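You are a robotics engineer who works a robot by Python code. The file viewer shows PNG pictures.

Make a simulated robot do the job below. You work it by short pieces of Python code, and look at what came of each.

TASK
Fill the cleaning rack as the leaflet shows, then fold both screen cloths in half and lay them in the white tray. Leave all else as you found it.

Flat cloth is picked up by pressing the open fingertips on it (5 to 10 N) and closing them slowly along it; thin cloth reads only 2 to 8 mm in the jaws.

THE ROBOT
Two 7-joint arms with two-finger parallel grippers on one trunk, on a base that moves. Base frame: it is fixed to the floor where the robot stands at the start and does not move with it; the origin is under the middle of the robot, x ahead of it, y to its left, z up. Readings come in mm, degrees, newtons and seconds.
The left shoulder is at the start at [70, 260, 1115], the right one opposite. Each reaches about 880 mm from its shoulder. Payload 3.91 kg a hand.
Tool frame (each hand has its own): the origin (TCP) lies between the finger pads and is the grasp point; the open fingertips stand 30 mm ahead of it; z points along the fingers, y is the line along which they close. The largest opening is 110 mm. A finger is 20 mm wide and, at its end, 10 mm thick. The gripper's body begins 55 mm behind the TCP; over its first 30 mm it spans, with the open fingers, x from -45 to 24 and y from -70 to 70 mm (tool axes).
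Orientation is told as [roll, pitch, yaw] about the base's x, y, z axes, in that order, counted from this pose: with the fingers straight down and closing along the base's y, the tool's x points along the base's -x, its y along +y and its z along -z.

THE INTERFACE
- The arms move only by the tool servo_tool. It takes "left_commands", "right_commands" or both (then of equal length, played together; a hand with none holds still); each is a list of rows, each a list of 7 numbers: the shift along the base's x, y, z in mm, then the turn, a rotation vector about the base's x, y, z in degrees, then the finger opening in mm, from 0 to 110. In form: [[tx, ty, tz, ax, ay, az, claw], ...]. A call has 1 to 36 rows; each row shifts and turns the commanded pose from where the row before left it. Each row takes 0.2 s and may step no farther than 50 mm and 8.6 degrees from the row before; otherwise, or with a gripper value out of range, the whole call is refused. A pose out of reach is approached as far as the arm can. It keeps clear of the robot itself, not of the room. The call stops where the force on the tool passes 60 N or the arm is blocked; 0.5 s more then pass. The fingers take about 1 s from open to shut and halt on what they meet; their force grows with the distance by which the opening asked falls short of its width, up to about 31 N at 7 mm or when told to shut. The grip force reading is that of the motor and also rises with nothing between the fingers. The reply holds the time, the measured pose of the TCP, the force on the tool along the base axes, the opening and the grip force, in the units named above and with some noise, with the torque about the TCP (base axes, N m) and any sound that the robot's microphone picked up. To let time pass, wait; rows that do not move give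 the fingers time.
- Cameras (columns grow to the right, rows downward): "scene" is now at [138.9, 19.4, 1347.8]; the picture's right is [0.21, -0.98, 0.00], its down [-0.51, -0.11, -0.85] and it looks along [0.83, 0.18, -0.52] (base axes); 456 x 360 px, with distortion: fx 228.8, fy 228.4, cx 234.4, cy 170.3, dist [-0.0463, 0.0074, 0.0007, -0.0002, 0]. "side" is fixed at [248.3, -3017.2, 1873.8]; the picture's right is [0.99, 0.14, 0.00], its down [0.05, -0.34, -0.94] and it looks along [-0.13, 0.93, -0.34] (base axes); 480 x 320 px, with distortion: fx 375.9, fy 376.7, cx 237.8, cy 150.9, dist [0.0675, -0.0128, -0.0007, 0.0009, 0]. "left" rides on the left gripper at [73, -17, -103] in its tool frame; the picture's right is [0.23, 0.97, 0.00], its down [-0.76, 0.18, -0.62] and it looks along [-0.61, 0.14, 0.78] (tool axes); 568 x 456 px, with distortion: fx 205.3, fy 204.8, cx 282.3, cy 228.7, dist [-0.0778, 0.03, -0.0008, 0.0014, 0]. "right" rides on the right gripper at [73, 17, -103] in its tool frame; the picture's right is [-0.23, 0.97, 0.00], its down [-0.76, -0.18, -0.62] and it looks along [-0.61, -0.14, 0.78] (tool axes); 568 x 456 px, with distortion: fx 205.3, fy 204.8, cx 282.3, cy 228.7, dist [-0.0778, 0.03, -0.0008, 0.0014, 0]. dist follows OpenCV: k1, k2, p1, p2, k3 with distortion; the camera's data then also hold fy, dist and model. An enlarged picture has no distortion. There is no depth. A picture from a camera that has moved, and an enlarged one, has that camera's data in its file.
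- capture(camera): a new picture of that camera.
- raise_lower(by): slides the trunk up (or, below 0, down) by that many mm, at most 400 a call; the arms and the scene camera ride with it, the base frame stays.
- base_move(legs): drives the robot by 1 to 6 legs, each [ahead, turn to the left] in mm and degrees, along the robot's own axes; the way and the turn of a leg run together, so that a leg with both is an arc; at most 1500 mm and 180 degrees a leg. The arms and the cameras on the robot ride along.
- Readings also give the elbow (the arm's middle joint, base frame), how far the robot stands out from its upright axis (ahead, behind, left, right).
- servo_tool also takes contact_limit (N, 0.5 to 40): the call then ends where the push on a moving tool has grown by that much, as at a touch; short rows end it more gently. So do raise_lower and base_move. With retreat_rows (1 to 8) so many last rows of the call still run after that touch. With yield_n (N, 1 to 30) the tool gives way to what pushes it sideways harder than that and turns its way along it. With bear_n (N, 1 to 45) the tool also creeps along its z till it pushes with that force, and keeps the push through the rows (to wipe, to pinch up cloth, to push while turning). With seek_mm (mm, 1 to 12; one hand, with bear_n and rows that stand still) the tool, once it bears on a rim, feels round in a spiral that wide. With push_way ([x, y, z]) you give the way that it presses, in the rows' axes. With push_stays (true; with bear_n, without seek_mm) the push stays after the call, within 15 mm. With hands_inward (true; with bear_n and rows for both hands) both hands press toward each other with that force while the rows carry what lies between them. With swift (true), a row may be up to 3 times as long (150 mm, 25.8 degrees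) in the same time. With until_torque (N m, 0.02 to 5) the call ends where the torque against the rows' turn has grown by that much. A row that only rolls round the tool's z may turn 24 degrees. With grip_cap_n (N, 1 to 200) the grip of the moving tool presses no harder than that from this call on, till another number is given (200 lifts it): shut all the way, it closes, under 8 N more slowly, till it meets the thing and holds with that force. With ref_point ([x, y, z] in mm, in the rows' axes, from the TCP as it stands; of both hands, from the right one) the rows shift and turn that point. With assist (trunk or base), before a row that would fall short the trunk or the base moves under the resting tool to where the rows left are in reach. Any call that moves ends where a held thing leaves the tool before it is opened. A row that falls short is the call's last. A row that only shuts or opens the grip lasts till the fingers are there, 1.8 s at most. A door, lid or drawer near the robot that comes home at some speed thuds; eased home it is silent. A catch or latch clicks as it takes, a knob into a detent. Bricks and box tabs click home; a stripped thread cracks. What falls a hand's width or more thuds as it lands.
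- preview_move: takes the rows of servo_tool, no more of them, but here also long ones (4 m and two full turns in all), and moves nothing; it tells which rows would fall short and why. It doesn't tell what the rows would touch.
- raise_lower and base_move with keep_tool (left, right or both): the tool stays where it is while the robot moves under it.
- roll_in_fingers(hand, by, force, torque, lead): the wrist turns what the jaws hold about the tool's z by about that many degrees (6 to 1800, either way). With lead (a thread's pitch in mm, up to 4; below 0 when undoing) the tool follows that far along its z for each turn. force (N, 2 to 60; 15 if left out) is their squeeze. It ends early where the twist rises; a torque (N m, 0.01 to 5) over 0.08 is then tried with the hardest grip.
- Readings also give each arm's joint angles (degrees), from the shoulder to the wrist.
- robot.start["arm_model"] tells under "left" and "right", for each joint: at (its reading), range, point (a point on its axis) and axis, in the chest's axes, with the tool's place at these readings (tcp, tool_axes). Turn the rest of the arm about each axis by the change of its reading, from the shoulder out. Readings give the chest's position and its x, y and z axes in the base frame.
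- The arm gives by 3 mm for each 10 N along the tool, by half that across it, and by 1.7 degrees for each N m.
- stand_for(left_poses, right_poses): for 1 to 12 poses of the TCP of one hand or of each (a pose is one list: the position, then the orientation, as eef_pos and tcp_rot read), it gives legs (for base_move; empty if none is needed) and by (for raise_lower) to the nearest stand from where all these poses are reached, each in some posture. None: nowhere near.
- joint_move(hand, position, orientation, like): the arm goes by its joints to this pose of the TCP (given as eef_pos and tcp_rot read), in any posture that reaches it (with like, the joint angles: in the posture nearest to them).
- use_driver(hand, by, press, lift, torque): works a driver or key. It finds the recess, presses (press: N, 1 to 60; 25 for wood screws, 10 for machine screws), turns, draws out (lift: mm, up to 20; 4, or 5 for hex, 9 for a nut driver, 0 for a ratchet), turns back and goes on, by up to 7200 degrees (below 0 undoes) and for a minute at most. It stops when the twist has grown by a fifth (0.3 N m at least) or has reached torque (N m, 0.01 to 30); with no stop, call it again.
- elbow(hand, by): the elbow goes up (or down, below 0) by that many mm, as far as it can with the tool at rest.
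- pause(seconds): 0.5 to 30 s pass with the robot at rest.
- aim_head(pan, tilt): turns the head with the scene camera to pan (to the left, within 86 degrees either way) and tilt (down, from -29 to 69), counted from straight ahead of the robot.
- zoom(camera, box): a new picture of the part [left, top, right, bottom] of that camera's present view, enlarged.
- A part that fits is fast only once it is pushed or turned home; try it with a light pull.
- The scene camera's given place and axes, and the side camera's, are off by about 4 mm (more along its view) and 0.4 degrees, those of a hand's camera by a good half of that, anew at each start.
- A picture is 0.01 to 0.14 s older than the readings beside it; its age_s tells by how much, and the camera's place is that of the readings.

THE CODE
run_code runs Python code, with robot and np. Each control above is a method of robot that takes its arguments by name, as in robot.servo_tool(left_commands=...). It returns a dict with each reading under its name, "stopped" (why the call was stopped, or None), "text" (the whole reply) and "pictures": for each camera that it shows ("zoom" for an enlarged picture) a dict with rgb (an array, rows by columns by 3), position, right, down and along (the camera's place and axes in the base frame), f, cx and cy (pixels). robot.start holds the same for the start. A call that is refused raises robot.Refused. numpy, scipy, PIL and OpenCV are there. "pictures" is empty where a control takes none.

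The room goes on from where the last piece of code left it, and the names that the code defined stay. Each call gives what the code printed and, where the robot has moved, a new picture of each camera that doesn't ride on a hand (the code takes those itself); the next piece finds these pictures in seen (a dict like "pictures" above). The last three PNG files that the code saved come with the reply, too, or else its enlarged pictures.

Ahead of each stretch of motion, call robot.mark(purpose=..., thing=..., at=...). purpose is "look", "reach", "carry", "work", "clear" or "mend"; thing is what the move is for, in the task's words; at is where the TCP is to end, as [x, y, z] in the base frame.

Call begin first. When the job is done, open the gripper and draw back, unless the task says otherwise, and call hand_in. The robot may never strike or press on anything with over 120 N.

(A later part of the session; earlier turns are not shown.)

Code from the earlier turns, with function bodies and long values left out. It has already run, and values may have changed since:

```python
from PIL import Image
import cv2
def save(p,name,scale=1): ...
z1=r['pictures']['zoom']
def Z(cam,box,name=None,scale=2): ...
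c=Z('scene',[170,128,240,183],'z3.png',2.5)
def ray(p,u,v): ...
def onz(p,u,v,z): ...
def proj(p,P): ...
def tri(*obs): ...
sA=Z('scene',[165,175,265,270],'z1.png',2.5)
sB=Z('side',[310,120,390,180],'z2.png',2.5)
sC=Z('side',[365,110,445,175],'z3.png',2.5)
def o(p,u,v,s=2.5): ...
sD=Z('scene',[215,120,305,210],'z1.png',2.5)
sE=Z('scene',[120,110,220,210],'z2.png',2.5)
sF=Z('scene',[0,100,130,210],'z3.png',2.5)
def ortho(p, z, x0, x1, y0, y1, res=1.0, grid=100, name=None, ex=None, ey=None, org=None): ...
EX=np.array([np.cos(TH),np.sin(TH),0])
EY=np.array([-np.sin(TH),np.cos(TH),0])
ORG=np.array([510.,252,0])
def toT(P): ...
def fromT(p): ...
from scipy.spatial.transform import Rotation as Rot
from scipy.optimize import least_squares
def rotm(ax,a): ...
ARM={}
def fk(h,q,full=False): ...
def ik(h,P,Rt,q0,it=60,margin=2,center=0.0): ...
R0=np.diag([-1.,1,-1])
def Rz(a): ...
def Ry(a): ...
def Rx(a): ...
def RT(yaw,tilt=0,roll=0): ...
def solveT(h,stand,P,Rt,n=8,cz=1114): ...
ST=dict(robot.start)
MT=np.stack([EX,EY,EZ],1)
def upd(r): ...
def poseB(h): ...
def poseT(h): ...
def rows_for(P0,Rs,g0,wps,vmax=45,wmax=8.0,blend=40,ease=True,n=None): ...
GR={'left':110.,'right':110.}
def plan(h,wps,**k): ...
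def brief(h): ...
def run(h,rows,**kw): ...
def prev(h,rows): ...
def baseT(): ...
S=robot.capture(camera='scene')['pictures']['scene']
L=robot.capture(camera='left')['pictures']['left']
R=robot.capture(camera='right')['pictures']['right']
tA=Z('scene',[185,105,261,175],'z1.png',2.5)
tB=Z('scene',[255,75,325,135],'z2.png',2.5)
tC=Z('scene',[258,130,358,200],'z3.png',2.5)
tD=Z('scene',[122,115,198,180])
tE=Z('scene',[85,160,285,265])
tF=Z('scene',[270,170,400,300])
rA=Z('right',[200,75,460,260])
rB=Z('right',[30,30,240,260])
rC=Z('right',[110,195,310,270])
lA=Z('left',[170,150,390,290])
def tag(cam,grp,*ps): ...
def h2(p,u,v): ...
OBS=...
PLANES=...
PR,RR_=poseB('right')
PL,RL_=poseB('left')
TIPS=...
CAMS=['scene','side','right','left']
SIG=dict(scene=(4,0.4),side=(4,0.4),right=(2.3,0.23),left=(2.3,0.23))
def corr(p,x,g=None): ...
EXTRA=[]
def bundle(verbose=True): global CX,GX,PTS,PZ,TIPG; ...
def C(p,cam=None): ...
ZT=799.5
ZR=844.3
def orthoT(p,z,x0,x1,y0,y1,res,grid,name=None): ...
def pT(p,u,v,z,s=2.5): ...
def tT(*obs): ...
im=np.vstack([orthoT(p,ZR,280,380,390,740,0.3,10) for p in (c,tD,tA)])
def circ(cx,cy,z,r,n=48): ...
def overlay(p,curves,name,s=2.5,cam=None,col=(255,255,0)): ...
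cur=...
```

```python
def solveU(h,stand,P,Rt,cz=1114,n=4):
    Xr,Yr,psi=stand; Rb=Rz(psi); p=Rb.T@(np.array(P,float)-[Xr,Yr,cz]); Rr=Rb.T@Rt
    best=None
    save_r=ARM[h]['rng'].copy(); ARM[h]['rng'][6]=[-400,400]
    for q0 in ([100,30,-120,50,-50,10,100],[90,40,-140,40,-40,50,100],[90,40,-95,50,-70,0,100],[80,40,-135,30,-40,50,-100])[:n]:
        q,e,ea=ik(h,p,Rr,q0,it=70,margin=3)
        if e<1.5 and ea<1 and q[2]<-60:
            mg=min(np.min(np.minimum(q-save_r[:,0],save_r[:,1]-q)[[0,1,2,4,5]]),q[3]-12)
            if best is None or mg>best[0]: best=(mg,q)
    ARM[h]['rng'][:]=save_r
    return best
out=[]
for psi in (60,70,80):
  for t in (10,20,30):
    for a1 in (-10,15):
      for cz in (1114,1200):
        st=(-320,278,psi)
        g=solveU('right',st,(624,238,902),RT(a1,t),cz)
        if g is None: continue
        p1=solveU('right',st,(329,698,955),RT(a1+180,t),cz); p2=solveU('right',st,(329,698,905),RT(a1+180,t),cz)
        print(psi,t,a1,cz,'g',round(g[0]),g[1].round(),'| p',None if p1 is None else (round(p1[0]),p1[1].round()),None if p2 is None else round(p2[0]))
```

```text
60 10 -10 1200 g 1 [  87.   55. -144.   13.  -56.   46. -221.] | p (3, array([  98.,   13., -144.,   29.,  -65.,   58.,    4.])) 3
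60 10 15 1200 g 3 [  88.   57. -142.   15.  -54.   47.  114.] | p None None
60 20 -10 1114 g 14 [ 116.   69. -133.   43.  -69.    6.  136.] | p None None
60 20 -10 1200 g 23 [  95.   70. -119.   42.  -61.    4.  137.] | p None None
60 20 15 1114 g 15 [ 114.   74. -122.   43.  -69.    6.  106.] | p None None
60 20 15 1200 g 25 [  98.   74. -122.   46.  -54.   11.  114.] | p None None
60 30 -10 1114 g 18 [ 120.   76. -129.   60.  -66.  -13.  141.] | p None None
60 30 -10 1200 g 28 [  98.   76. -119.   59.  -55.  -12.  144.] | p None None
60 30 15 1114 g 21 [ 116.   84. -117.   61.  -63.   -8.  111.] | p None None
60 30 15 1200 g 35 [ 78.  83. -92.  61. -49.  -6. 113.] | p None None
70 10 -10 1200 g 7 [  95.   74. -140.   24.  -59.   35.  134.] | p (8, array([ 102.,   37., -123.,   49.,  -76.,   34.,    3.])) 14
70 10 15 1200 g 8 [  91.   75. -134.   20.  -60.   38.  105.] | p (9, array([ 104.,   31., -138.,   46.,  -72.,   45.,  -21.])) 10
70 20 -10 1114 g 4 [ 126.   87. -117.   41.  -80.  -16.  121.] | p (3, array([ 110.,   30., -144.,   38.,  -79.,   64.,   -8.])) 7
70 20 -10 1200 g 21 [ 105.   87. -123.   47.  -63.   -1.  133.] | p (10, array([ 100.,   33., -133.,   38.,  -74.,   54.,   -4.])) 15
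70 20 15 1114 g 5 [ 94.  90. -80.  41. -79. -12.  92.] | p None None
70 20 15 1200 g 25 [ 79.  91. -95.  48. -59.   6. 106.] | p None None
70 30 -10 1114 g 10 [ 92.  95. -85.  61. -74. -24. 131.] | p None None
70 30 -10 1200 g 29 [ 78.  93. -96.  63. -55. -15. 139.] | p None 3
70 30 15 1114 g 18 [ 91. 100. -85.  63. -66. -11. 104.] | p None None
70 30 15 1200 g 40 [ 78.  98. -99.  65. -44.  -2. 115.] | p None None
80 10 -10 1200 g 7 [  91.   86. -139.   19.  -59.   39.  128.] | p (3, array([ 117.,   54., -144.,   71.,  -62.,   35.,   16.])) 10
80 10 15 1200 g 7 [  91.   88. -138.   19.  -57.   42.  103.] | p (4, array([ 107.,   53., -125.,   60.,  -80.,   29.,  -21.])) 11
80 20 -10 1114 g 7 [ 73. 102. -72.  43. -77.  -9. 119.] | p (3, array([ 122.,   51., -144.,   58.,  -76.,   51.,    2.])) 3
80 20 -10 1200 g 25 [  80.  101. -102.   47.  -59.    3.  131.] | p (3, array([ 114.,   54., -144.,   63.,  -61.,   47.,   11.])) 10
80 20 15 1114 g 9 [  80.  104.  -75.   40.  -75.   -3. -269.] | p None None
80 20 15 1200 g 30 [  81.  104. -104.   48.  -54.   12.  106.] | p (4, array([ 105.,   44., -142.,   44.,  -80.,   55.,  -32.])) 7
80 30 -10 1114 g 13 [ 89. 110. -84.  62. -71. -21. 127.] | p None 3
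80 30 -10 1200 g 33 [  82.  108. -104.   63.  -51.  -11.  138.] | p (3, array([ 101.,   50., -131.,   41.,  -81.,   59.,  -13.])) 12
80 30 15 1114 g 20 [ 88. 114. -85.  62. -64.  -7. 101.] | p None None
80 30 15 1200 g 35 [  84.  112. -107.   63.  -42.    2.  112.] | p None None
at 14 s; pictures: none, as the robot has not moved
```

```python
def ik_opt(h,p,Rr,q0,steps=6):
    m=ARM[h]; lo,hi=m['rng'][:,0],m['rng'][:,1]
    q,e,ea=ik(h,p,Rr,q0,it=30,margin=1)
    for _ in range(steps):
        P,Rc,pts,axs=fk(h,q,True); J=np.vstack([np.cross(axs,P-pts).T/200.,axs.T]); nvec=np.linalg.svd(J)[2][-1]
        g=np.exp(-(q-lo)/10)-np.exp(-(hi-q)/10); s=g@nvec
        if abs(s)<0.01: break
        q2,e2,ea2=ik(h,p,Rr,q+nvec*np.clip(s*20,-2,2),it=10,margin=1)
        if e2>max(e,1)+0.1: break
        q,e,ea=q2,e2,ea2
    return q,e,ea
def simT(h,stand,cz,q0,wps,verbose=True):
    Xr,Yr,psi=stand; Rb=Rz(psi); org=np.array([Xr,Yr,cz]); q=np.array(q0,float); out=[]
    for w in wps:
        P0,Rs=fk(h,q); p=Rb.T@(np.array(w[0],float)-org); Rr=Rb.T@w[1]
        _,Pn,Rn=rows_for(P0,Rs,0,[(p,Rr,0)],ease=False); worst=0; mg=99; el=9e9
        for a,b in zip(Pn[1:],Rn[1:]):
            q,e,ea=ik_opt(h,a,b,q); worst=max(worst,e+ea*3); mg=min(mg,np.min(np.minimum(q-ARM[h]['rng'][:,0],ARM[h]['rng'][:,1]-q))); el=min(el,fk(h,q,True)[2][3][2]+cz)
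        out.append((round(worst),round(mg)))
        if verbose: print('  ',w[0],'err',round(worst,1),'margin',round(mg),'q',q.round(),'min elbow z',round(el))
    return q,out
for psi,cz,t,a1 in [(70,1200,18,-5),(75,1200,18,-5),(75,1240,18,-5),(80,1240,20,-5),(75,1240,12,-10)]:
    print(psi,cz,t,a1)
    q,_=simT('right',(-320,278,psi),cz,ST['right_joint angles'],[((250,420,1130),RT(psi+60,0)),((520,240,1030),RT(a1,t,180)),((624,238,985),RT(a1,t,180)),((624,238,902),RT(a1,t,180)),((624,238,925),RT(a1,t,180)),((520,170,980),RT(a1+20,t,180)),((350,400,990),RT(a1+110,t,180)),((329,698,965),RT(a1+180,t,180)),((329,698,907),RT(a1+180,t,180)),((329,698,1000),RT(a1+180,t,180))])
```

```text
70 1200 18 -5
   (250, 420, 1130) err 379.7 margin 1 q [ 169.   29. -146.  143.  -56.   32. -171.] min elbow z 1488
   (520, 240, 1030) err 790.8 margin 1 q [ 169.   56. -146.  143.  -83.   16. -171.] min elbow z 1415
   (624, 238, 985) err 890.5 margin 1 q [ 169.   61. -146.  143.  -83.   11. -171.] min elbow z 1388
   (624, 238, 902) err 922.0 margin 1 q [ 169.   68. -146.  143.  -83.   11. -171.] min elbow z 1352
   (624, 238, 925) err 912.5 margin 1 q [ 169.   66. -146.  143.  -83.   11. -171.] min elbow z 1359
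   (520, 170, 980) err 904.1 margin 1 q [ 169.   58. -146.  143.  -83.   20. -171.] min elbow z 1371
   (350, 400, 990) err 60.0 margin 1 q [  82.   99.  -74.  111.  -81.   11. -111.] min elbow z 1212
   (329, 698, 965) err 3.2 margin 1 q [ 108.   34. -146.   52.  -56.   56. -171.] min elbow z 1208
   (329, 698, 907) err 0.0 margin 1 q [ 101.   34. -146.   49.  -49.   56. -168.] min elbow z 1238
   (329, 698, 1000) err 8.7 margin 1 q [ 113.   35. -146.   54.  -59.   56. -171.] min elbow z 1257
75 1200 18 -5
   (250, 420, 1130) err 403.1 margin 1 q [ 169.   34. -146.  143.  -60.   36. -171.] min elbow z 1488
   (520, 240, 1030) err 814.4 margin 1 q [ 169.   58. -146.  143.  -83.   24. -171.] min elbow z 1408
   (624, 238, 985) err 913.1 margin 1 q [ 169.   61. -146.  143.  -83.   18. -171.] min elbow z 1387
   (624, 238, 902) err 942.2 margin 1 q [ 169.   67. -146.  143.  -83.   18. -171.] min elbow z 1354
   (624, 238, 925) err 933.7 margin 1 q [ 169.   66. -146.  143.  -83.   18. -171.] min elbow z 1358
   (520, 170, 980) err 927.7 margin 1 q [ 169.   60. -146.  143.  -83.   27. -171.] min elbow z 1369
   (350, 400, 990) err 173.7 margin 1 q [  43.  114.  -58.  114.  -55.   18. -109.] min elbow z 1224
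   (329, 698, 965) err 0.0 margin 5 q [ -61.  141.   10.   67.  -24.   58. -147.] min elbow z 1253
   (329, 698, 907) err 13.6 margin 1 q [ -65.  141.    6.   69.  -12.   52. -140.] min elbow z 1298
   (329, 698, 1000) err 0.0 margin 4 q [ -56.  143.    5.   68.  -20.   61. -144.] min elbow z 1322
75 1240 18 -5
   (250, 420, 1130) err 410.7 margin 1 q [ 169.   39. -146.  143.  -61.   36. -171.] min elbow z 1526
   (520, 240, 1030) err 826.0 margin 1 q [ 169.   61. -146.  143.  -83.   24. -171.] min elbow z 1429
   (624, 238, 985) err 926.0 margin 1 q [ 169.   64. -146.  143.  -83.   18. -171.] min elbow z 1411
   (624, 238, 902) err 959.5 margin 1 q [ 169.   70. -146.  143.  -83.   18. -171.] min elbow z 1376
   (624, 238, 925) err 949.6 margin 1 q [ 169.   69. -146.  143.  -83.   18. -171.] min elbow z 1379
   (520, 170, 980) err 941.5 margin 1 q [ 169.   63. -146.  143.  -83.   27. -171.] min elbow z 1393
   (350, 400, 990) err 160.8 margin 1 q [  47.  111.  -66.  113.  -52.   13. -111.] min elbow z 1283
   (329, 698, 965) err 0.0 margin 2 q [ 107.   43. -145.   57.  -54.   50. -170.] min elbow z 1227
   (329, 698, 907) err 0.0 margin 3 q [  99.   43. -143.   54.  -48.   49. -168.] min elbow z 1259
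   (329, 698, 1000) err 2.0 margin 1 q [ 111.   43. -146.   59.  -58.   51. -171.] min elbow z 1281
80 1240 20 -5
   (250, 420, 1130) err 389.8 margin 1 q [ 118.   23. -146.  143.  -83.    3. -171.] min elbow z 1383
   (520, 240, 1030) err 677.7 margin 1 q [  80.   34. -146.  143.  -83.    8. -171.] min elbow z 1159
   (624, 238, 985) err 770.6 margin 1 q [  82.   46. -146.  143.  -83.   -6. -171.] min elbow z 1146
   (624, 238, 902) err 323.8 margin 1 q [ -21.   62. -146.   25.  -83. -114. -171.] min elbow z 1045
   (624, 238, 925) err 294.7 margin 1 q [ -65.   75. -146.    3.  -83. -114. -119.] min elbow z 1071
   (520, 170, 980) err 180.5 margin 1 q [ -65.   69. -146.    3.  -83. -114. -150.] min elbow z 1199
   (350, 400, 990) err 413.6 margin 1 q [ -65.   98. -146.    3.  -83. -114. -171.] min elbow z 1202
   (329, 698, 965) err 584.2 margin 1 q [ -65.  146. -146.    3.  -83. -114. -171.] min elbow z 1287
   (329, 698, 907) err 640.0 margin 1 q [ -65.  146. -146.    3.  -83. -114. -171.] min elbow z 1392
   (329, 698, 1000) err 546.5 margin 1 q [ -65.  136. -146.    3.  -83. -114. -171.] min elbow z 1374
75 1240 12 -10
   (250, 420, 1130) err 410.7 margin 1 q [ 169.   39. -146.  143.  -61.   36. -171.] min elbow z 1526
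   (520, 240, 1030) err 811.2 margin 1 q [ 169.   63. -146.  143.  -83.   22. -171.] min elbow z 1417
   (624, 238, 985) err 911.0 margin 1 q [ 169.   67. -146.  143.  -83.   17. -171.] min elbow z 1397
   (624, 238, 902) err 943.7 margin 1 q [ 169.   72. -146.  143.  -83.   17. -171.] min elbow z 1363
   (624, 238, 925) err 933.9 margin 1 q [ 169.   71. -146.  143.  -83.   17. -171.] min elbow z 1368
   (520, 170, 980) err 927.2 margin 1 q [ 169.   65. -146.  143.  -83.   27. -171.] min elbow z 1382
   (350, 400, 990) err 181.0 margin 1 q [  43.  109.  -59.  114.  -59.   10. -103.] min elbow z 1282
   (329, 698, 965) err 0.0 margin 1 q [ 107.   46. -138.   62.  -60.   38. -166.] min elbow z 1234
   (329, 698, 907) err 0.0 margin 7 q [  99.   45. -136.   59.  -54.   37. -165.] min elbow z 1263
   (329, 698, 1000) err 0.0 margin 5 q [ 112.   45. -139.   63.  -63.   40. -167.] min elbow z 1283
at 14 s; pictures: none, as the robot has not moved
```

```python
for psi,cz,t,a1 in [(65,1200,15,-5),(70,1200,18,-5),(75,1200,18,-5),(70,1240,18,-5),(75,1240,15,-5),(72,1220,15,0)]:
    print(psi,cz,t,a1); st=(-320,278,psi)
    b=solveU('right',st,(560,238,1000),RT(a1,t),cz)
    if b is None: print('none'); continue
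    q0=b[1]; q0[6]=(q0[6]+180)%360-180
    q,_=simT('right',st,cz,q0,[((595,238,975),RT(a1,t)),((624,238,902),RT(a1,t)),((620,236,925),RT(a1,t)),((520,190,985),RT(a1+20,t)),((350,400,990),RT(a1+110,t)),((329,698,965),RT(a1+180,t)),((329,698,907),RT(a1+180,t)),((335,698,990),RT(a1+180,t)),((48,535,1050),RT(a1+120,0))])
```

```text
65 1200 15 -5
none
70 1200 18 -5
none
75 1200 18 -5
   (595, 238, 975) err 0.0 margin 11 q [ 59. 102. -67.  59. -73.  -2. 129.] min elbow z 1238
   (624, 238, 902) err 0.1 margin 19 q [ 53.  94. -77.  46. -60.   7. 128.] min elbow z 1204
   (620, 236, 925) err 0.0 margin 21 q [ 53.  96. -72.  48. -63.   5. 126.] min elbow z 1215
   (520, 190, 985) err 0.0 margin 25 q [ 52. 122. -80.  88. -52.  10. 126.] min elbow z 1254
   (350, 400, 990) err 0.0 margin 23 q [ 38. 116. -57. 114. -51.  18.  72.] min elbow z 1317
   (329, 698, 965) err 0.2 margin 4 q [-62. 140.  13.  66. -30.  58.  28.] min elbow z 1283
   (329, 698, 907) err 12.4 margin 1 q [-65. 142.   2.  69.  -6.  53.  43.] min elbow z 1299
   (335, 698, 990) err 0.0 margin 4 q [-58. 143.   5.  66. -19.  62.  36.] min elbow z 1318
   (48, 535, 1050) err 10.3 margin 1 q [-31. 146.  33. 143. -45.  18. 141.] min elbow z 1361
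70 1240 18 -5
   (595, 238, 975) err 0.0 margin 11 q [ 83.  93. -86.  57. -73.  -9. 128.] min elbow z 1241
   (624, 238, 902) err 0.1 margin 19 q [ 73.  84. -98.  42. -57.   6. 128.] min elbow z 1216
   (620, 236, 925) err 0.0 margin 22 q [ 77.  87. -96.  45. -62.   2. 126.] min elbow z 1226
   (520, 190, 985) err 0.0 margin 20 q [ 70. 112. -83.  86. -63.  -1. 121.] min elbow z 1242
   (350, 400, 990) err 0.0 margin 25 q [ 38. 103. -51. 112. -58.  12.  70.] min elbow z 1293
   (329, 698, 965) err 0.0 margin 3 q [  99.   33. -136.   41.  -67.   53.   -3.] min elbow z 1224
   (329, 698, 907) err 0.0 margin 12 q [  91.   32. -135.   36.  -62.   53.   -2.] min elbow z 1225
   (335, 698, 990) err 0.1 margin 7 q [ 101.   31. -140.   39.  -69.   58.   -5.] min elbow z 1254
   (48, 535, 1050) err 0.0 margin 2 q [ 127.   38. -123.  142.  -62.   11.  143.] min elbow z 1302
75 1240 15 -5
   (595, 238, 975) err 0.0 margin 12 q [ 72.  99. -81.  53. -72.  -1. 125.] min elbow z 1252
   (624, 238, 902) err 0.2 margin 20 q [ 64.  88. -97.  36. -55.  16. 128.] min elbow z 1218
   (620, 236, 925) err 0.0 margin 23 q [ 69.  91. -93.  39. -61.  11. 124.] min elbow z 1229
   (520, 190, 985) err 0.0 margin 23 q [ 62. 117. -86.  83. -57.   7. 121.] min elbow z 1257
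   (350, 400, 990) err 0.0 margin 28 q [ 39. 111. -60. 114. -52.  13.  71.] min elbow z 1319
   (329, 698, 965) err 0.0 margin 2 q [ 102.   45. -130.   54.  -69.   40.    0.] min elbow z 1230
   (329, 698, 907) err 0.0 margin 18 q [  94.   44. -127.   50.  -64.   38.    1.] min elbow z 1242
   (335, 698, 990) err 0.0 margin 13 q [ 105.   44. -133.   52.  -71.   43.   -1.] min elbow z 1269
   (48, 535, 1050) err 13.2 margin 1 q [ 140.   35. -146.  143.  -47.   10.  141.] min elbow z 1309
72 1220 15 0
   (595, 238, 975) err 0.0 margin 8 q [ 62.  95. -65.  52. -76.  -4. 119.] min elbow z 1234
   (624, 238, 902) err 0.2 margin 14 q [ 60.  84. -76.  31. -65.   6. 111.] min elbow z 1194
   (620, 236, 925) err 0.0 margin 15 q [ 65.  87. -75.  35. -69.   2. 112.] min elbow z 1207
   (520, 190, 985) err 0.0 margin 20 q [ 53. 115. -77.  84. -57.  10. 119.] min elbow z 1243
   (350, 400, 990) err 0.0 margin 30 q [ 26. 110. -44. 112. -54.  16.  68.] min elbow z 1314
   (329, 698, 965) err 4.9 margin 1 q [-65. 146.  12.  65. -24.  55.  28.] min elbow z 1302
   (329, 698, 907) err 38.2 margin 1 q [-65. 146.   4.  74.  -9.  44.  38.] min elbow z 1325
   (335, 698, 990) err 0.1 margin 1 q [-65. 146.  17.  60. -36.  59.  20.] min elbow z 1328
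   (48, 535, 1050) err 0.4 margin 1 q [-40. 146.  41. 143. -50.  13. 138.] min elbow z 1354
at 14 s; pictures: none, as the robot has not moved
```

```python
robot.mark(purpose='reach',thing='air duster can',at=list(fromT((624,238,902))))
r=upd(robot.raise_lower(by=122)); r=upd(robot.base_move(legs=[[0,47]])); print(r['stopped'],baseT(),ST['chest position']); brief('right')
def standT():
    ch=toT(ST['chest position']); a=np.array(ST['chest axes'][0]); return (ch[0],ch[1],np.degrees(np.arctan2(a@EY,a@EX))),ch[2]
st,cz=standT(); print(st,cz)
def rpy(RmT): return list(Rot.from_matrix(MT@RmT@R0.T).as_euler('xyz',degrees=True))
b=solveU('right',st,(500,225,1020),RT(-5,15),cz); print(b)
def jsim(h,q1,n=10):
    st,cz=standT(); q0=np.array(ST[h+'_joint angles'])
    for t in np.linspace(0,1,n+1):
        q=q0+(q1-q0)*t; P,Rm,pts,_=fk(h,q,True); W=lambda p:Rz(st[2])@p+[st[0],st[1],cz]
        print(round(t,1),W(P),'z',(Rz(st[2])@Rm[:,2]).round(1),'wrist',W(pts[5]),'elb',W(pts[3]))
q1=b[1].copy(); q1[6]=(q1[6]+180)%360-180
for _ in range(10):
    Rb=Rz(st[2]); q1,_,_=ik_opt('right',Rb.T@(np.array([500,225,1020])-[st[0],st[1],cz]),Rb.T@RT(-5,15),q1)
print(q1); jsim('right',q1)
```

```text
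None (np.float64(-319.0636307007971), np.float64(277.1419844845334), np.float64(74.1)) [469.9, 672.0, 1237.0]
right T [-143.1  619.9 1231.3] z [0.0, 0.0, -1.0] y [-0.962, 0.274, 0.0] F [-0.3  1.2 -0.3] gap 110.0 gf 0.0 q [137.4, 14.2, -96.2, 117.3, -71.4, 43.0, -162.1] elb [  78.8  500.7 1508.4] chest z 1237.0 stopped None
(np.float64(-319.16159520325425), np.float64(275.9418165978366), np.float64(74.11645202474342)) 1237.0
(np.float64(8.003434956261088), array([  65.3,  113.8,  -73.1,   89.7,  -76. ,   -2.9, -212.5]))
[ 43.7 117.3 -68.8  92.6 -60.4   5.  153.5]
0.0 [-143.4  619.4 1231. ] z [-0.  0. -1.] wrist [-143.4  619.2 1421. ] elb [  80.8  500.7 1510.4]
0.1 [-115.3  649.9 1218.4] z [-0.2 -0.  -1. ] wrist [ -72.1  650.7 1403.5] elb [ 151.4  508.3 1455.6]
0.2 [ -70.9  677.6 1195.5] z [-0.4  0.  -0.9] wrist [   6.3  671.6 1368.9] elb [ 212.5  497.  1394.2]
0.3 [ -11.4  695.8 1159.9] z [-0.5  0.1 -0.8] wrist [  87.8  675.9 1320.7] elb [ 261.7  466.5 1333.5]
0.4 [  60.8  697.1 1112.6] z [-0.6  0.2 -0.8] wrist [ 168.1  659.  1264.7] elb [ 297.7  418.5 1280.9]
0.5 [ 141.5  675.  1058.6] z [-0.5  0.3 -0.8] wrist [ 243.2  619.1 1209. ] elb [ 320.1  357.4 1242.8]
0.6 [ 225.7  625.1 1006. ] z [-0.4  0.4 -0.8] wrist [ 309.7  557.4 1162.4] elb [ 329.3  289.1 1223.9]
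0.7 [308.2 547.7 965.7] z [-0.3  0.4 -0.9] wrist [ 365.   478.8 1133.4] elb [ 326.3  220.8 1226.7]
0.8 [384.1 447.8 948.9] z [-0.1  0.3 -0.9] wrist [ 407.4  391.  1128.8] elb [ 312.7  159.7 1251. ]
0.9 [449.1 335.5 965.2] z [ 0.1  0.2 -1. ] wrist [ 436.1  304.1 1152.1] elb [ 290.3  113.  1294.3]
1.0 [ 500.  225. 1020.] z [ 0.3 -0.  -1. ] wrist [ 451.   229.3 1203.5] elb [ 260.9   85.9 1351.5]
at 19 s; pictures: scene, side
```

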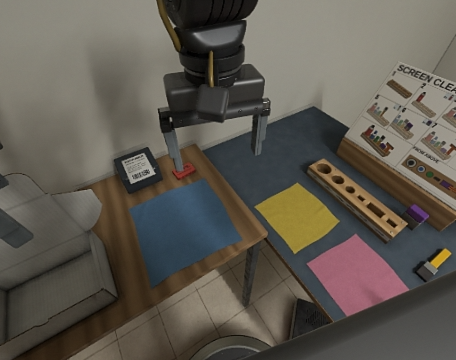

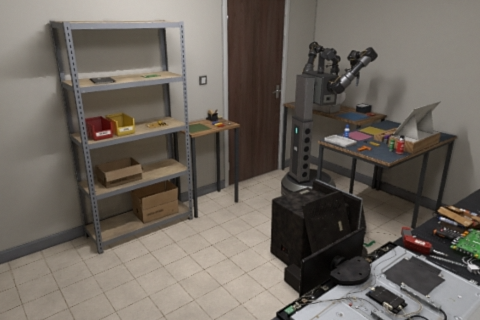

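```python
uA=Z('scene',[298,150,438,250],'z1.png',2.5); uB=Z('scene',[245,170,425,320],'z2.png',2.5); tag('scene','s2',uA,uB)
def chestpose(P,Rt):
    st,cz=standT(); Rb=Rz(st[2]); return Rb.T@(np.array(P,float)-[st[0],st[1],cz]),Rb.T@Rt
for P,a,t in [((480,215,1050),-5,25),((480,215,1050),-5,15)]:
  for q0 in ([110,100,-125,90,-60,0,150],[90,100,-105,90,-60,0,150],[130,90,-140,90,-60,0,150]):
    q,e,ea=ik('right',*chestpose(P,RT(a,t)),q0,margin=5); print(P,t,q.round(),round(e,1))
q1,e,ea=ik('right',*chestpose((480,215,1050),RT(-5,15)),[110,100,-125,90,-60,0,150],margin=5); jsim('right',q1)
```

```text
(480, 215, 1050) 25 [ 72. 120. -73. 104. -78. -14. 154.] 0.0
(480, 215, 1050) 25 [ 73. 120. -73. 104. -79. -14. 154.] 0.0
(480, 215, 1050) 25 [ 71. 120. -73. 104. -78. -13. 154.] 0.1
(480, 215, 1050) 15 [ 63. 118. -68.  95. -79.  -1. 150.] 0.0
(480, 215, 1050) 15 [ 62. 118. -68.  95. -78.  -0. 150.] 0.1
(480, 215, 1050) 15 [ 63. 118. -68.  95. -79.  -1. 150.] 0.0
0.0 [-143.4  619.4 1231. ] z [-0.  0. -1.] wrist [-143.4  619.2 1421. ] elb [  80.8  500.7 1510.4]
0.1 [-107.7  650.5 1228.2] z [-0.2  0.  -1. ] wrist [ -71.3  643.9 1414.6] elb [ 149.7  500.8 1465. ]
0.2 [ -56.2  677.1 1215.2] z [-0.3  0.1 -0.9] wrist [   7.5  659.  1393.3] elb [ 209.9  485.6 1413.2]
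0.3 [   9.4  693.4 1190.3] z [-0.4  0.2 -0.9] wrist [  89.1  659.7 1359.4] elb [ 259.3  454.8 1360.4]
0.4 [  85.6  692.9 1154.4] z [-0.4  0.3 -0.9] wrist [ 169.3  642.6 1317.4] elb [ 296.1  409.3 1312.1]
0.5 [ 167.9  670.2 1111.3] z [-0.4  0.3 -0.9] wrist [ 244.   605.7 1272.9] elb [ 319.6  352.  1273.5]
0.6 [ 250.7  621.7 1067.3] z [-0.3  0.4 -0.9] wrist [ 309.4  549.5 1232.9] elb [ 329.5  286.9 1248.5]
0.7 [ 328.3  547.  1030.8] z [-0.2  0.4 -0.9] wrist [ 362.6  476.8 1204. ] elb [ 326.2  218.9 1240. ]
0.8 [ 395.2  449.2 1010.7] z [-0.   0.3 -1. ] wrist [ 401.4  392.7 1192. ] elb [ 310.8  153.5 1249.2]
0.9 [ 447.   335.1 1015.2] z [ 0.1  0.2 -1. ] wrist [ 424.3  304.1 1201.2] elb [ 284.7   96.2 1275.3]
1.0 [ 480.  215. 1050.] z [ 0.3 -0.  -1. ] wrist [ 431.   219.3 1233.5] elb [ 249.5   51.9 1316. ]
at 19 s; pictures: z1.png, z2.png
```

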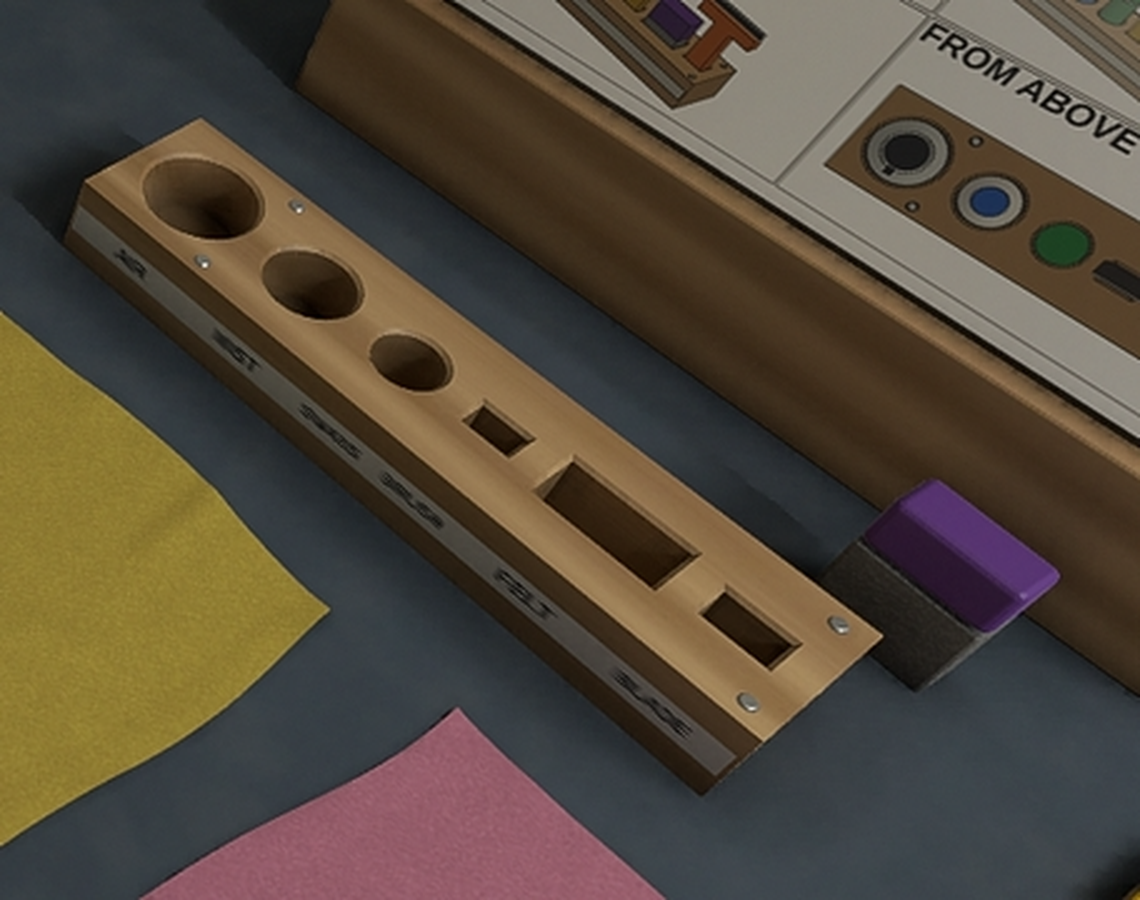

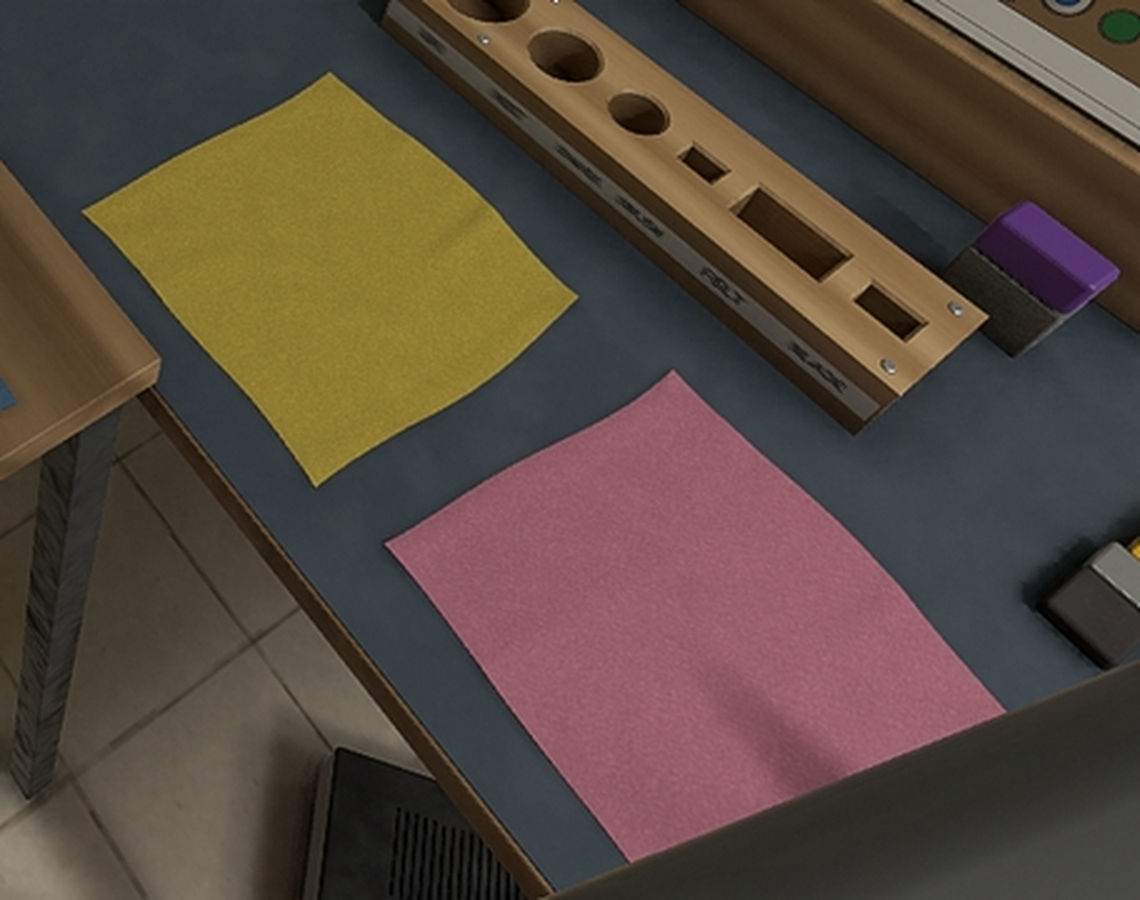

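```python
for n,q in dict(rTFR=(763,740),rBFR=(702,796),rTBR=(883,635),rTFL=(84,182),rTBL=(201,118),rBFL=(64,242),s1=(749,701),s2=(839,624),s3=(203,261),s4=(296,206),yelFR=(330,609),pinkFL=(457,708),feltBFR=(915,692)).items(): OBS[n].append(o(uA,*q))
for n,q in dict(yelFL=(330,72),yelNL=(82,212),yelNR=(316,487),pinkNL=(385,544)).items(): OBS[n].append(o(uB,*q))
q1,e,ea=ik_opt('right',*chestpose((480,215,1050),RT(-5,15)),q1); print(q1)
try:
    r=upd(robot.joint_move(hand='right',position=list(fromT((480,215,1050))),orientation=rpy(RT(-5,15)),like=[float(x) for x in q1])); brief('right'); print(r['time_s'])
except robot.Refused as e: print('refused',e)
R=robot.capture(camera='right')['pictures']['right']; save(R,'r.png',2)
```

```text
[ 54.4 119.7 -67.1  96.4 -71.9   2.4 152. ]
right T [ 479.5  213.8 1049.6] z [0.256, -0.022, -0.966] y [0.084, 0.996, 0.0] F [-0.1 -0.3  1.1] gap 110.0 gf 0.2 q [54.4, 119.8, -67.1, 96.5, -71.9, 2.6, 151.8] elb [ 248.4   58.2 1341.7] chest z 1236.8 stopped None
25.5
at 26 s; pictures: scene, side, r.png
```

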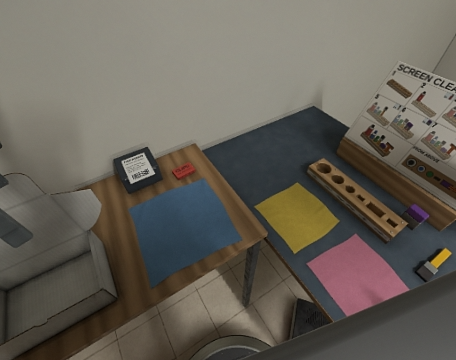

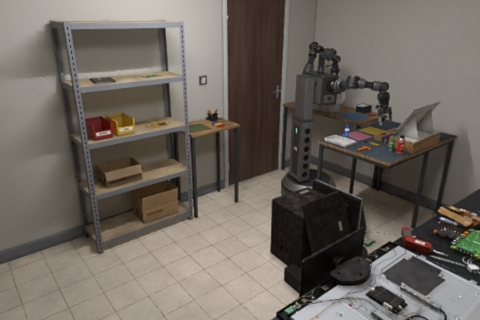

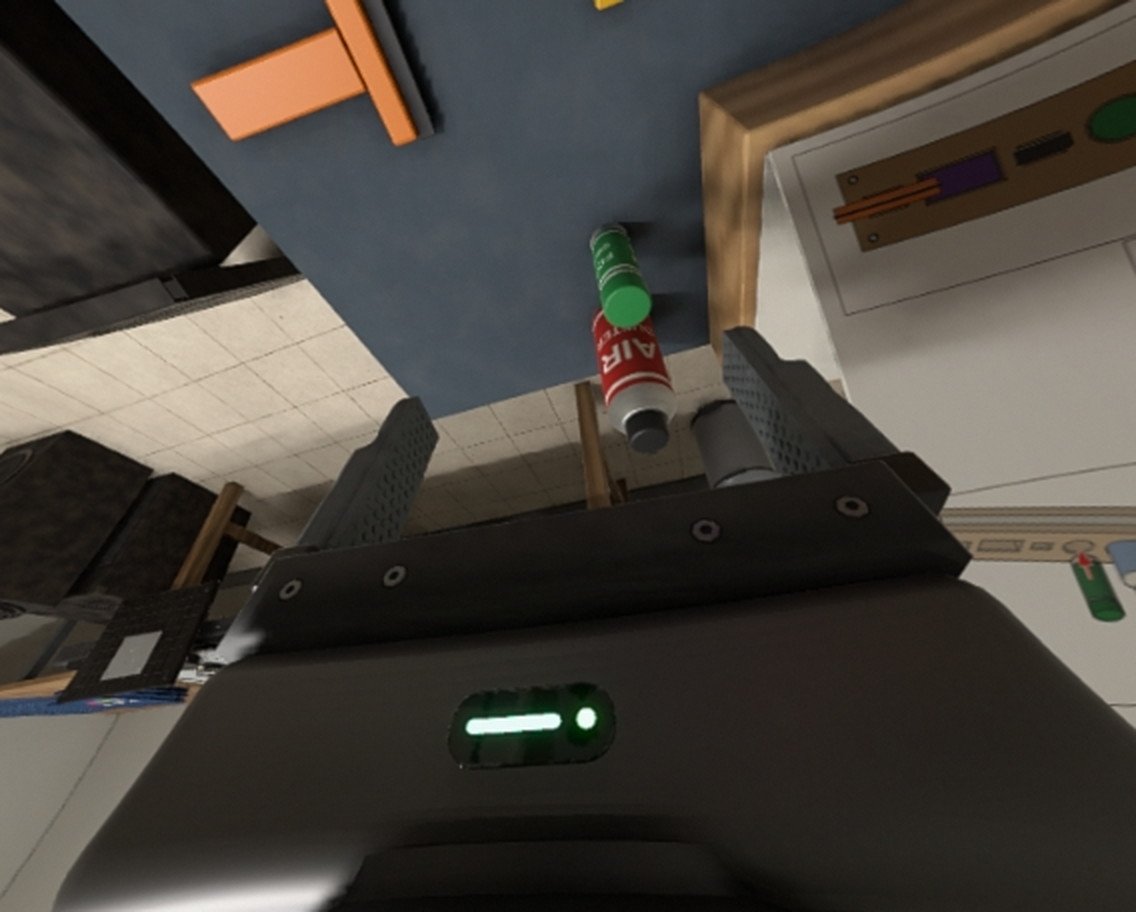

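```python
rD=Z('right',[270,100,380,235]); rE=Z('right',[80,0,390,110]); tag('right','r2',rD,rE,R)
cur=[circ(624,238.3,z,r) for z,r in [(ZT,26),(ZT+118,26),(ZT+150,14)]]+[circ(549.5,245,z,r) for z,r in [(ZT,15),(ZT+76,16),(ZT+94,16)]]
overlay(rD,cur,'z1.png',2); save(rE,'z2.png',2)
a1=-5;t=15
W=[((600,238,975),RT(a1,t),78),((624,238,903),RT(a1,t)),((620,236,928),RT(a1,t)),((520,190,985),RT(a1+20,t)),((350,400,990),RT(a1+110,t)),((329,698,965),RT(a1+185,t)),((329,698,907),RT(a1+185,t)),((329,698,990),RT(a1+185,t))]
def long_rows(h,W):
    P,Rm=poseB(h); rows=[]
    for w in W:
        P1=fromT(w[0]); R1=MT@w[1]; rows.append([float(x) for x in list(P1-P)+list(np.degrees(Rot.from_matrix(R1@Rm.T).as_rotvec()))+[GR[h]]]); P,Rm=P1,R1
    return rows
prev('right',long_rows('right',W))
```

```text
preview 8 rows: every row is in reach
at 26 s; pictures: scene, side, z1.png, z2.png
```

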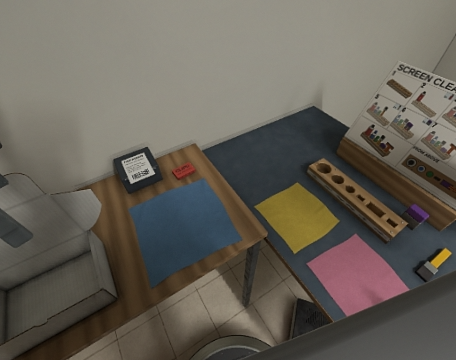

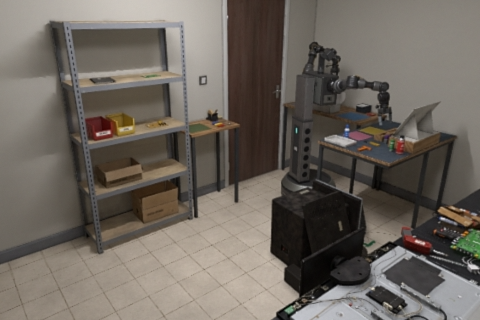

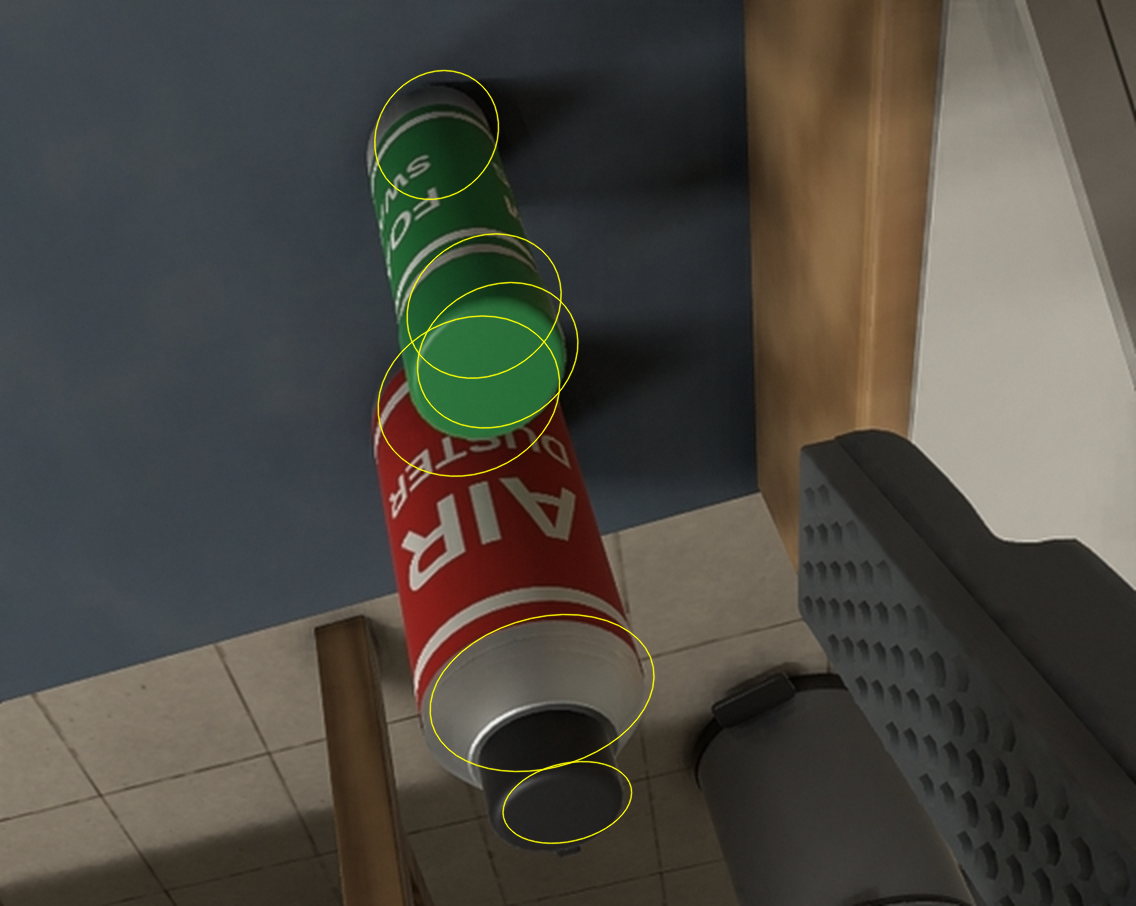

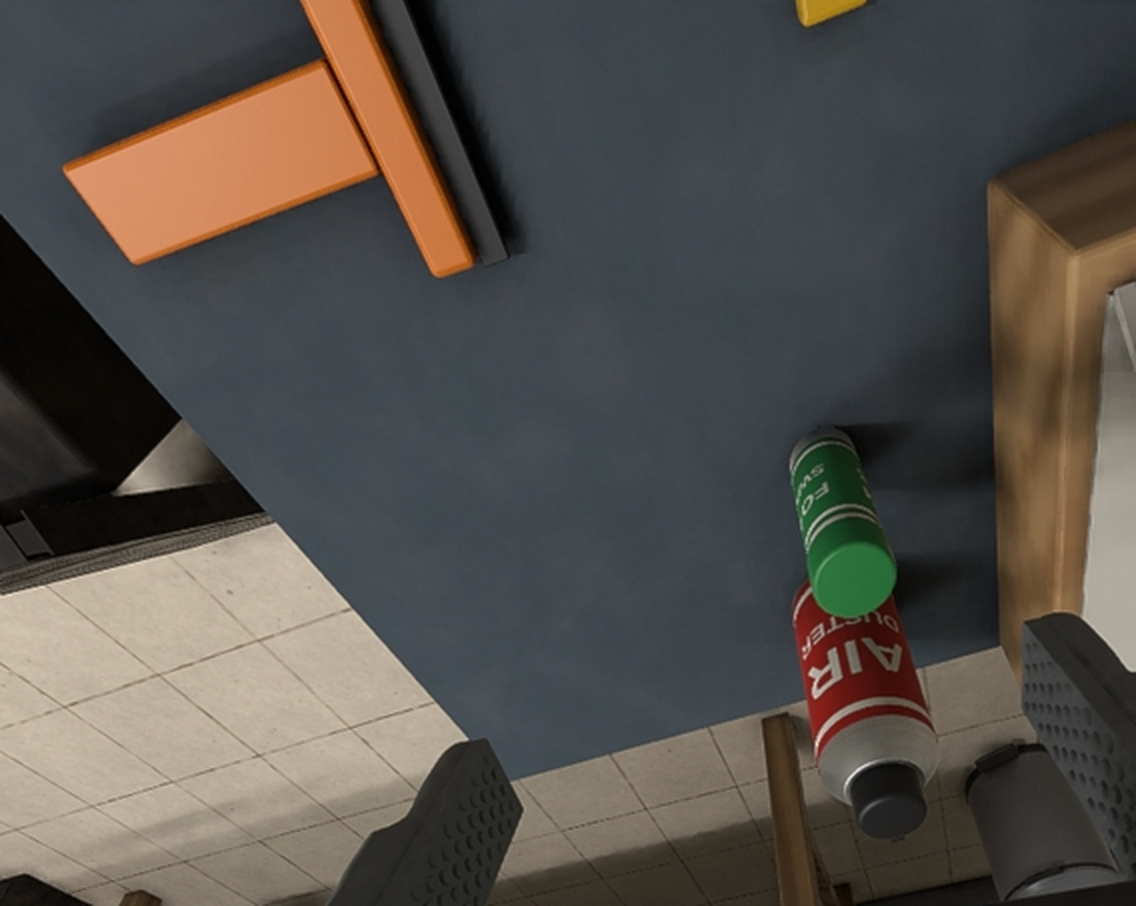

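```python
OBS['greentop'].append(h2(rD,492,368)); OBS['airtop'].append(h2(rD,560,807))
OBS['standB']=[o(sD,447,458),o(sC,401,449),h2(rE,991,182)]; PLANES['table'].append('standB')
OBS['standT']=[o(sD,452,293),o(sC,417,331),h2(rE,1075,253)]
OBS['bh1']=[o(tC,1045,428),o(sD,697,826),h2(rE,65,171)]
OBS['bh2']=[o(tC,1040,371),o(sD,749,802),h2(rE,135,261)]
OBS['br1']=[o(tC,232,242),o(sD,421,521),h2(rE,804,24)]
bundle()
for n in PTS: print(n,toT(PTS[n]))
```

```text
cost 36.794473130816854 339 tip [ 9.3 29.5  1. ] {'cloth': np.float64(800.8115047255857), 'table': np.float64(799.4227536540695), 'rtop': np.float64(844.1089064304994), 'scr': np.float64(844.744115277431)}
scene [1.8, -2.09, 0.17, 0.2, -0.02, -0.09]
side [0.35, -1.09, -1.06, -0.03, -0.19, 0.1]
right [-2.44, 1.37, 0.94, 0.02, 0.01, 0.12]
left [-0.01, -0.03, 1.34, 0.37, -0.24, 0.06]
d [0.0, -0.01, 0.01, -0.0, 0.0, 0.0]
l1 [0.01, -0.02, -0.03, 0.02, 0.02, -0.02]
r1 [0.29, -0.35, -0.18, -0.04, -0.04, 0.01]
r2 [-0.12, 0.42, 0.09, 0.06, 0.01, -0.01]
s0 [-0.23, -0.05, 0.09, -0.0, -0.03, -0.01]
s1 [0.11, -0.32, -0.16, -0.04, 0.06, 0.02]
s2 [-0.09, 0.16, 0.02, 0.08, 0.01, -0.01]
[('bluetop', 'r1', [-0.1, 2.0])]
pinkNR [ 26.5 289.4 801. ]
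pinkNL [ 43.  486.7 801.3]
pinkFL [240.2 468.9 800.9]
pinkFR [223.7 272.3 800.6]
yelNR [ 34.6 525.8 800.7]
yelNL [ 33.5 723.5 800.6]
yelFR [233.6 526.4 800.9]
yelFL [231.6 723.1 800.5]
rTFR [289.7 394.7 844.2]
rBFR [289.1 394.5 799.3]
rTBR [369.2 394.6 844.1]
rTFL [289.9 735.2 844.1]
rTBL [369.7 735.1 844.1]
rBFL [289.5 735.7 799.5]
s1 [299.2 406.5 844.8]
s2 [359.1 406.4 844.7]
s3 [297.3 668.9 844.7]
s4 [361.1 668.9 844.7]
tcorner [  0.5  -4.5 799.3]
bluetop [126.5 224.5 926.6]
airtop [624.2 237.4 949.3]
greentop [550.  244.3 893.7]
feltBFR [401.6 373.8 799.5]
standB [476.1 320.8 799.5]
standT [475.2 320.6 887.2]
bh1 [376.9  35.8 813.6]
bh2 [400.5  34.4 814.1]
br1 [419.3 265.6 811.2]
at 26 s; pictures: none, as the robot has not moved
```

```python
def go(h,W,check=True,vmax=45,wmax=8.0,blend=40,extra=None,n=None,**kw):
    rows,_,_=plan(h,W,vmax=vmax,wmax=wmax,blend=blend,n=n)
    if extra: rows+=extra
    if len(rows)>36: raise Exception('too many rows %d'%len(rows))
    if check and not prev(h,rows): return None
    return run(h,rows,**kw)
def mark(purpose,thing,p): robot.mark(purpose=purpose,thing=thing,at=[round(float(x),1) for x in fromT(p)])
def cap(cam,grp,box=None):
    p=robot.capture(camera=cam)['pictures'][cam] if box is None else Z(cam,box); tag(cam,grp,p); return p
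mark('reach','air duster can',(622.3,237.5,905))
go('right',[((603,238.5,980),RT(-5,15),78),((622.3,237.6,905),RT(-5,15),78)],vmax=35)
R=cap('right','r3'); 
cur=[circ(624.2,237.4,z,r) for z,r in [(ZT,26),(ZT+118,26),(ZT+150,14)]]+[circ(550,244.3,z,r) for z,r in [(ZT,15),(ZT+76,16),(ZT+94,16)]]
overlay(R,cur,'r.png',2); p=Z('side',[375,95,435,170],'z1.png',2)
```

```text
preview 8 rows: every row is in reach
right T [622.6 238.1 906.5] z [0.258, -0.022, -0.966] y [0.092, 0.996, 0.002] F [-0.  -0.3  0.5] gap 78.1 gf 0.1 q [41.0, 87.1, -62.9, 35.1, -61.8, 8.9, 121.9] elb [ 324.9  205.  1209.3] chest z 1236.8 stopped None
["right joints allow a turn about the tool's z of: [70.0, -300.0]"]
at 28 s; pictures: scene, side, r.png, z1.png
```

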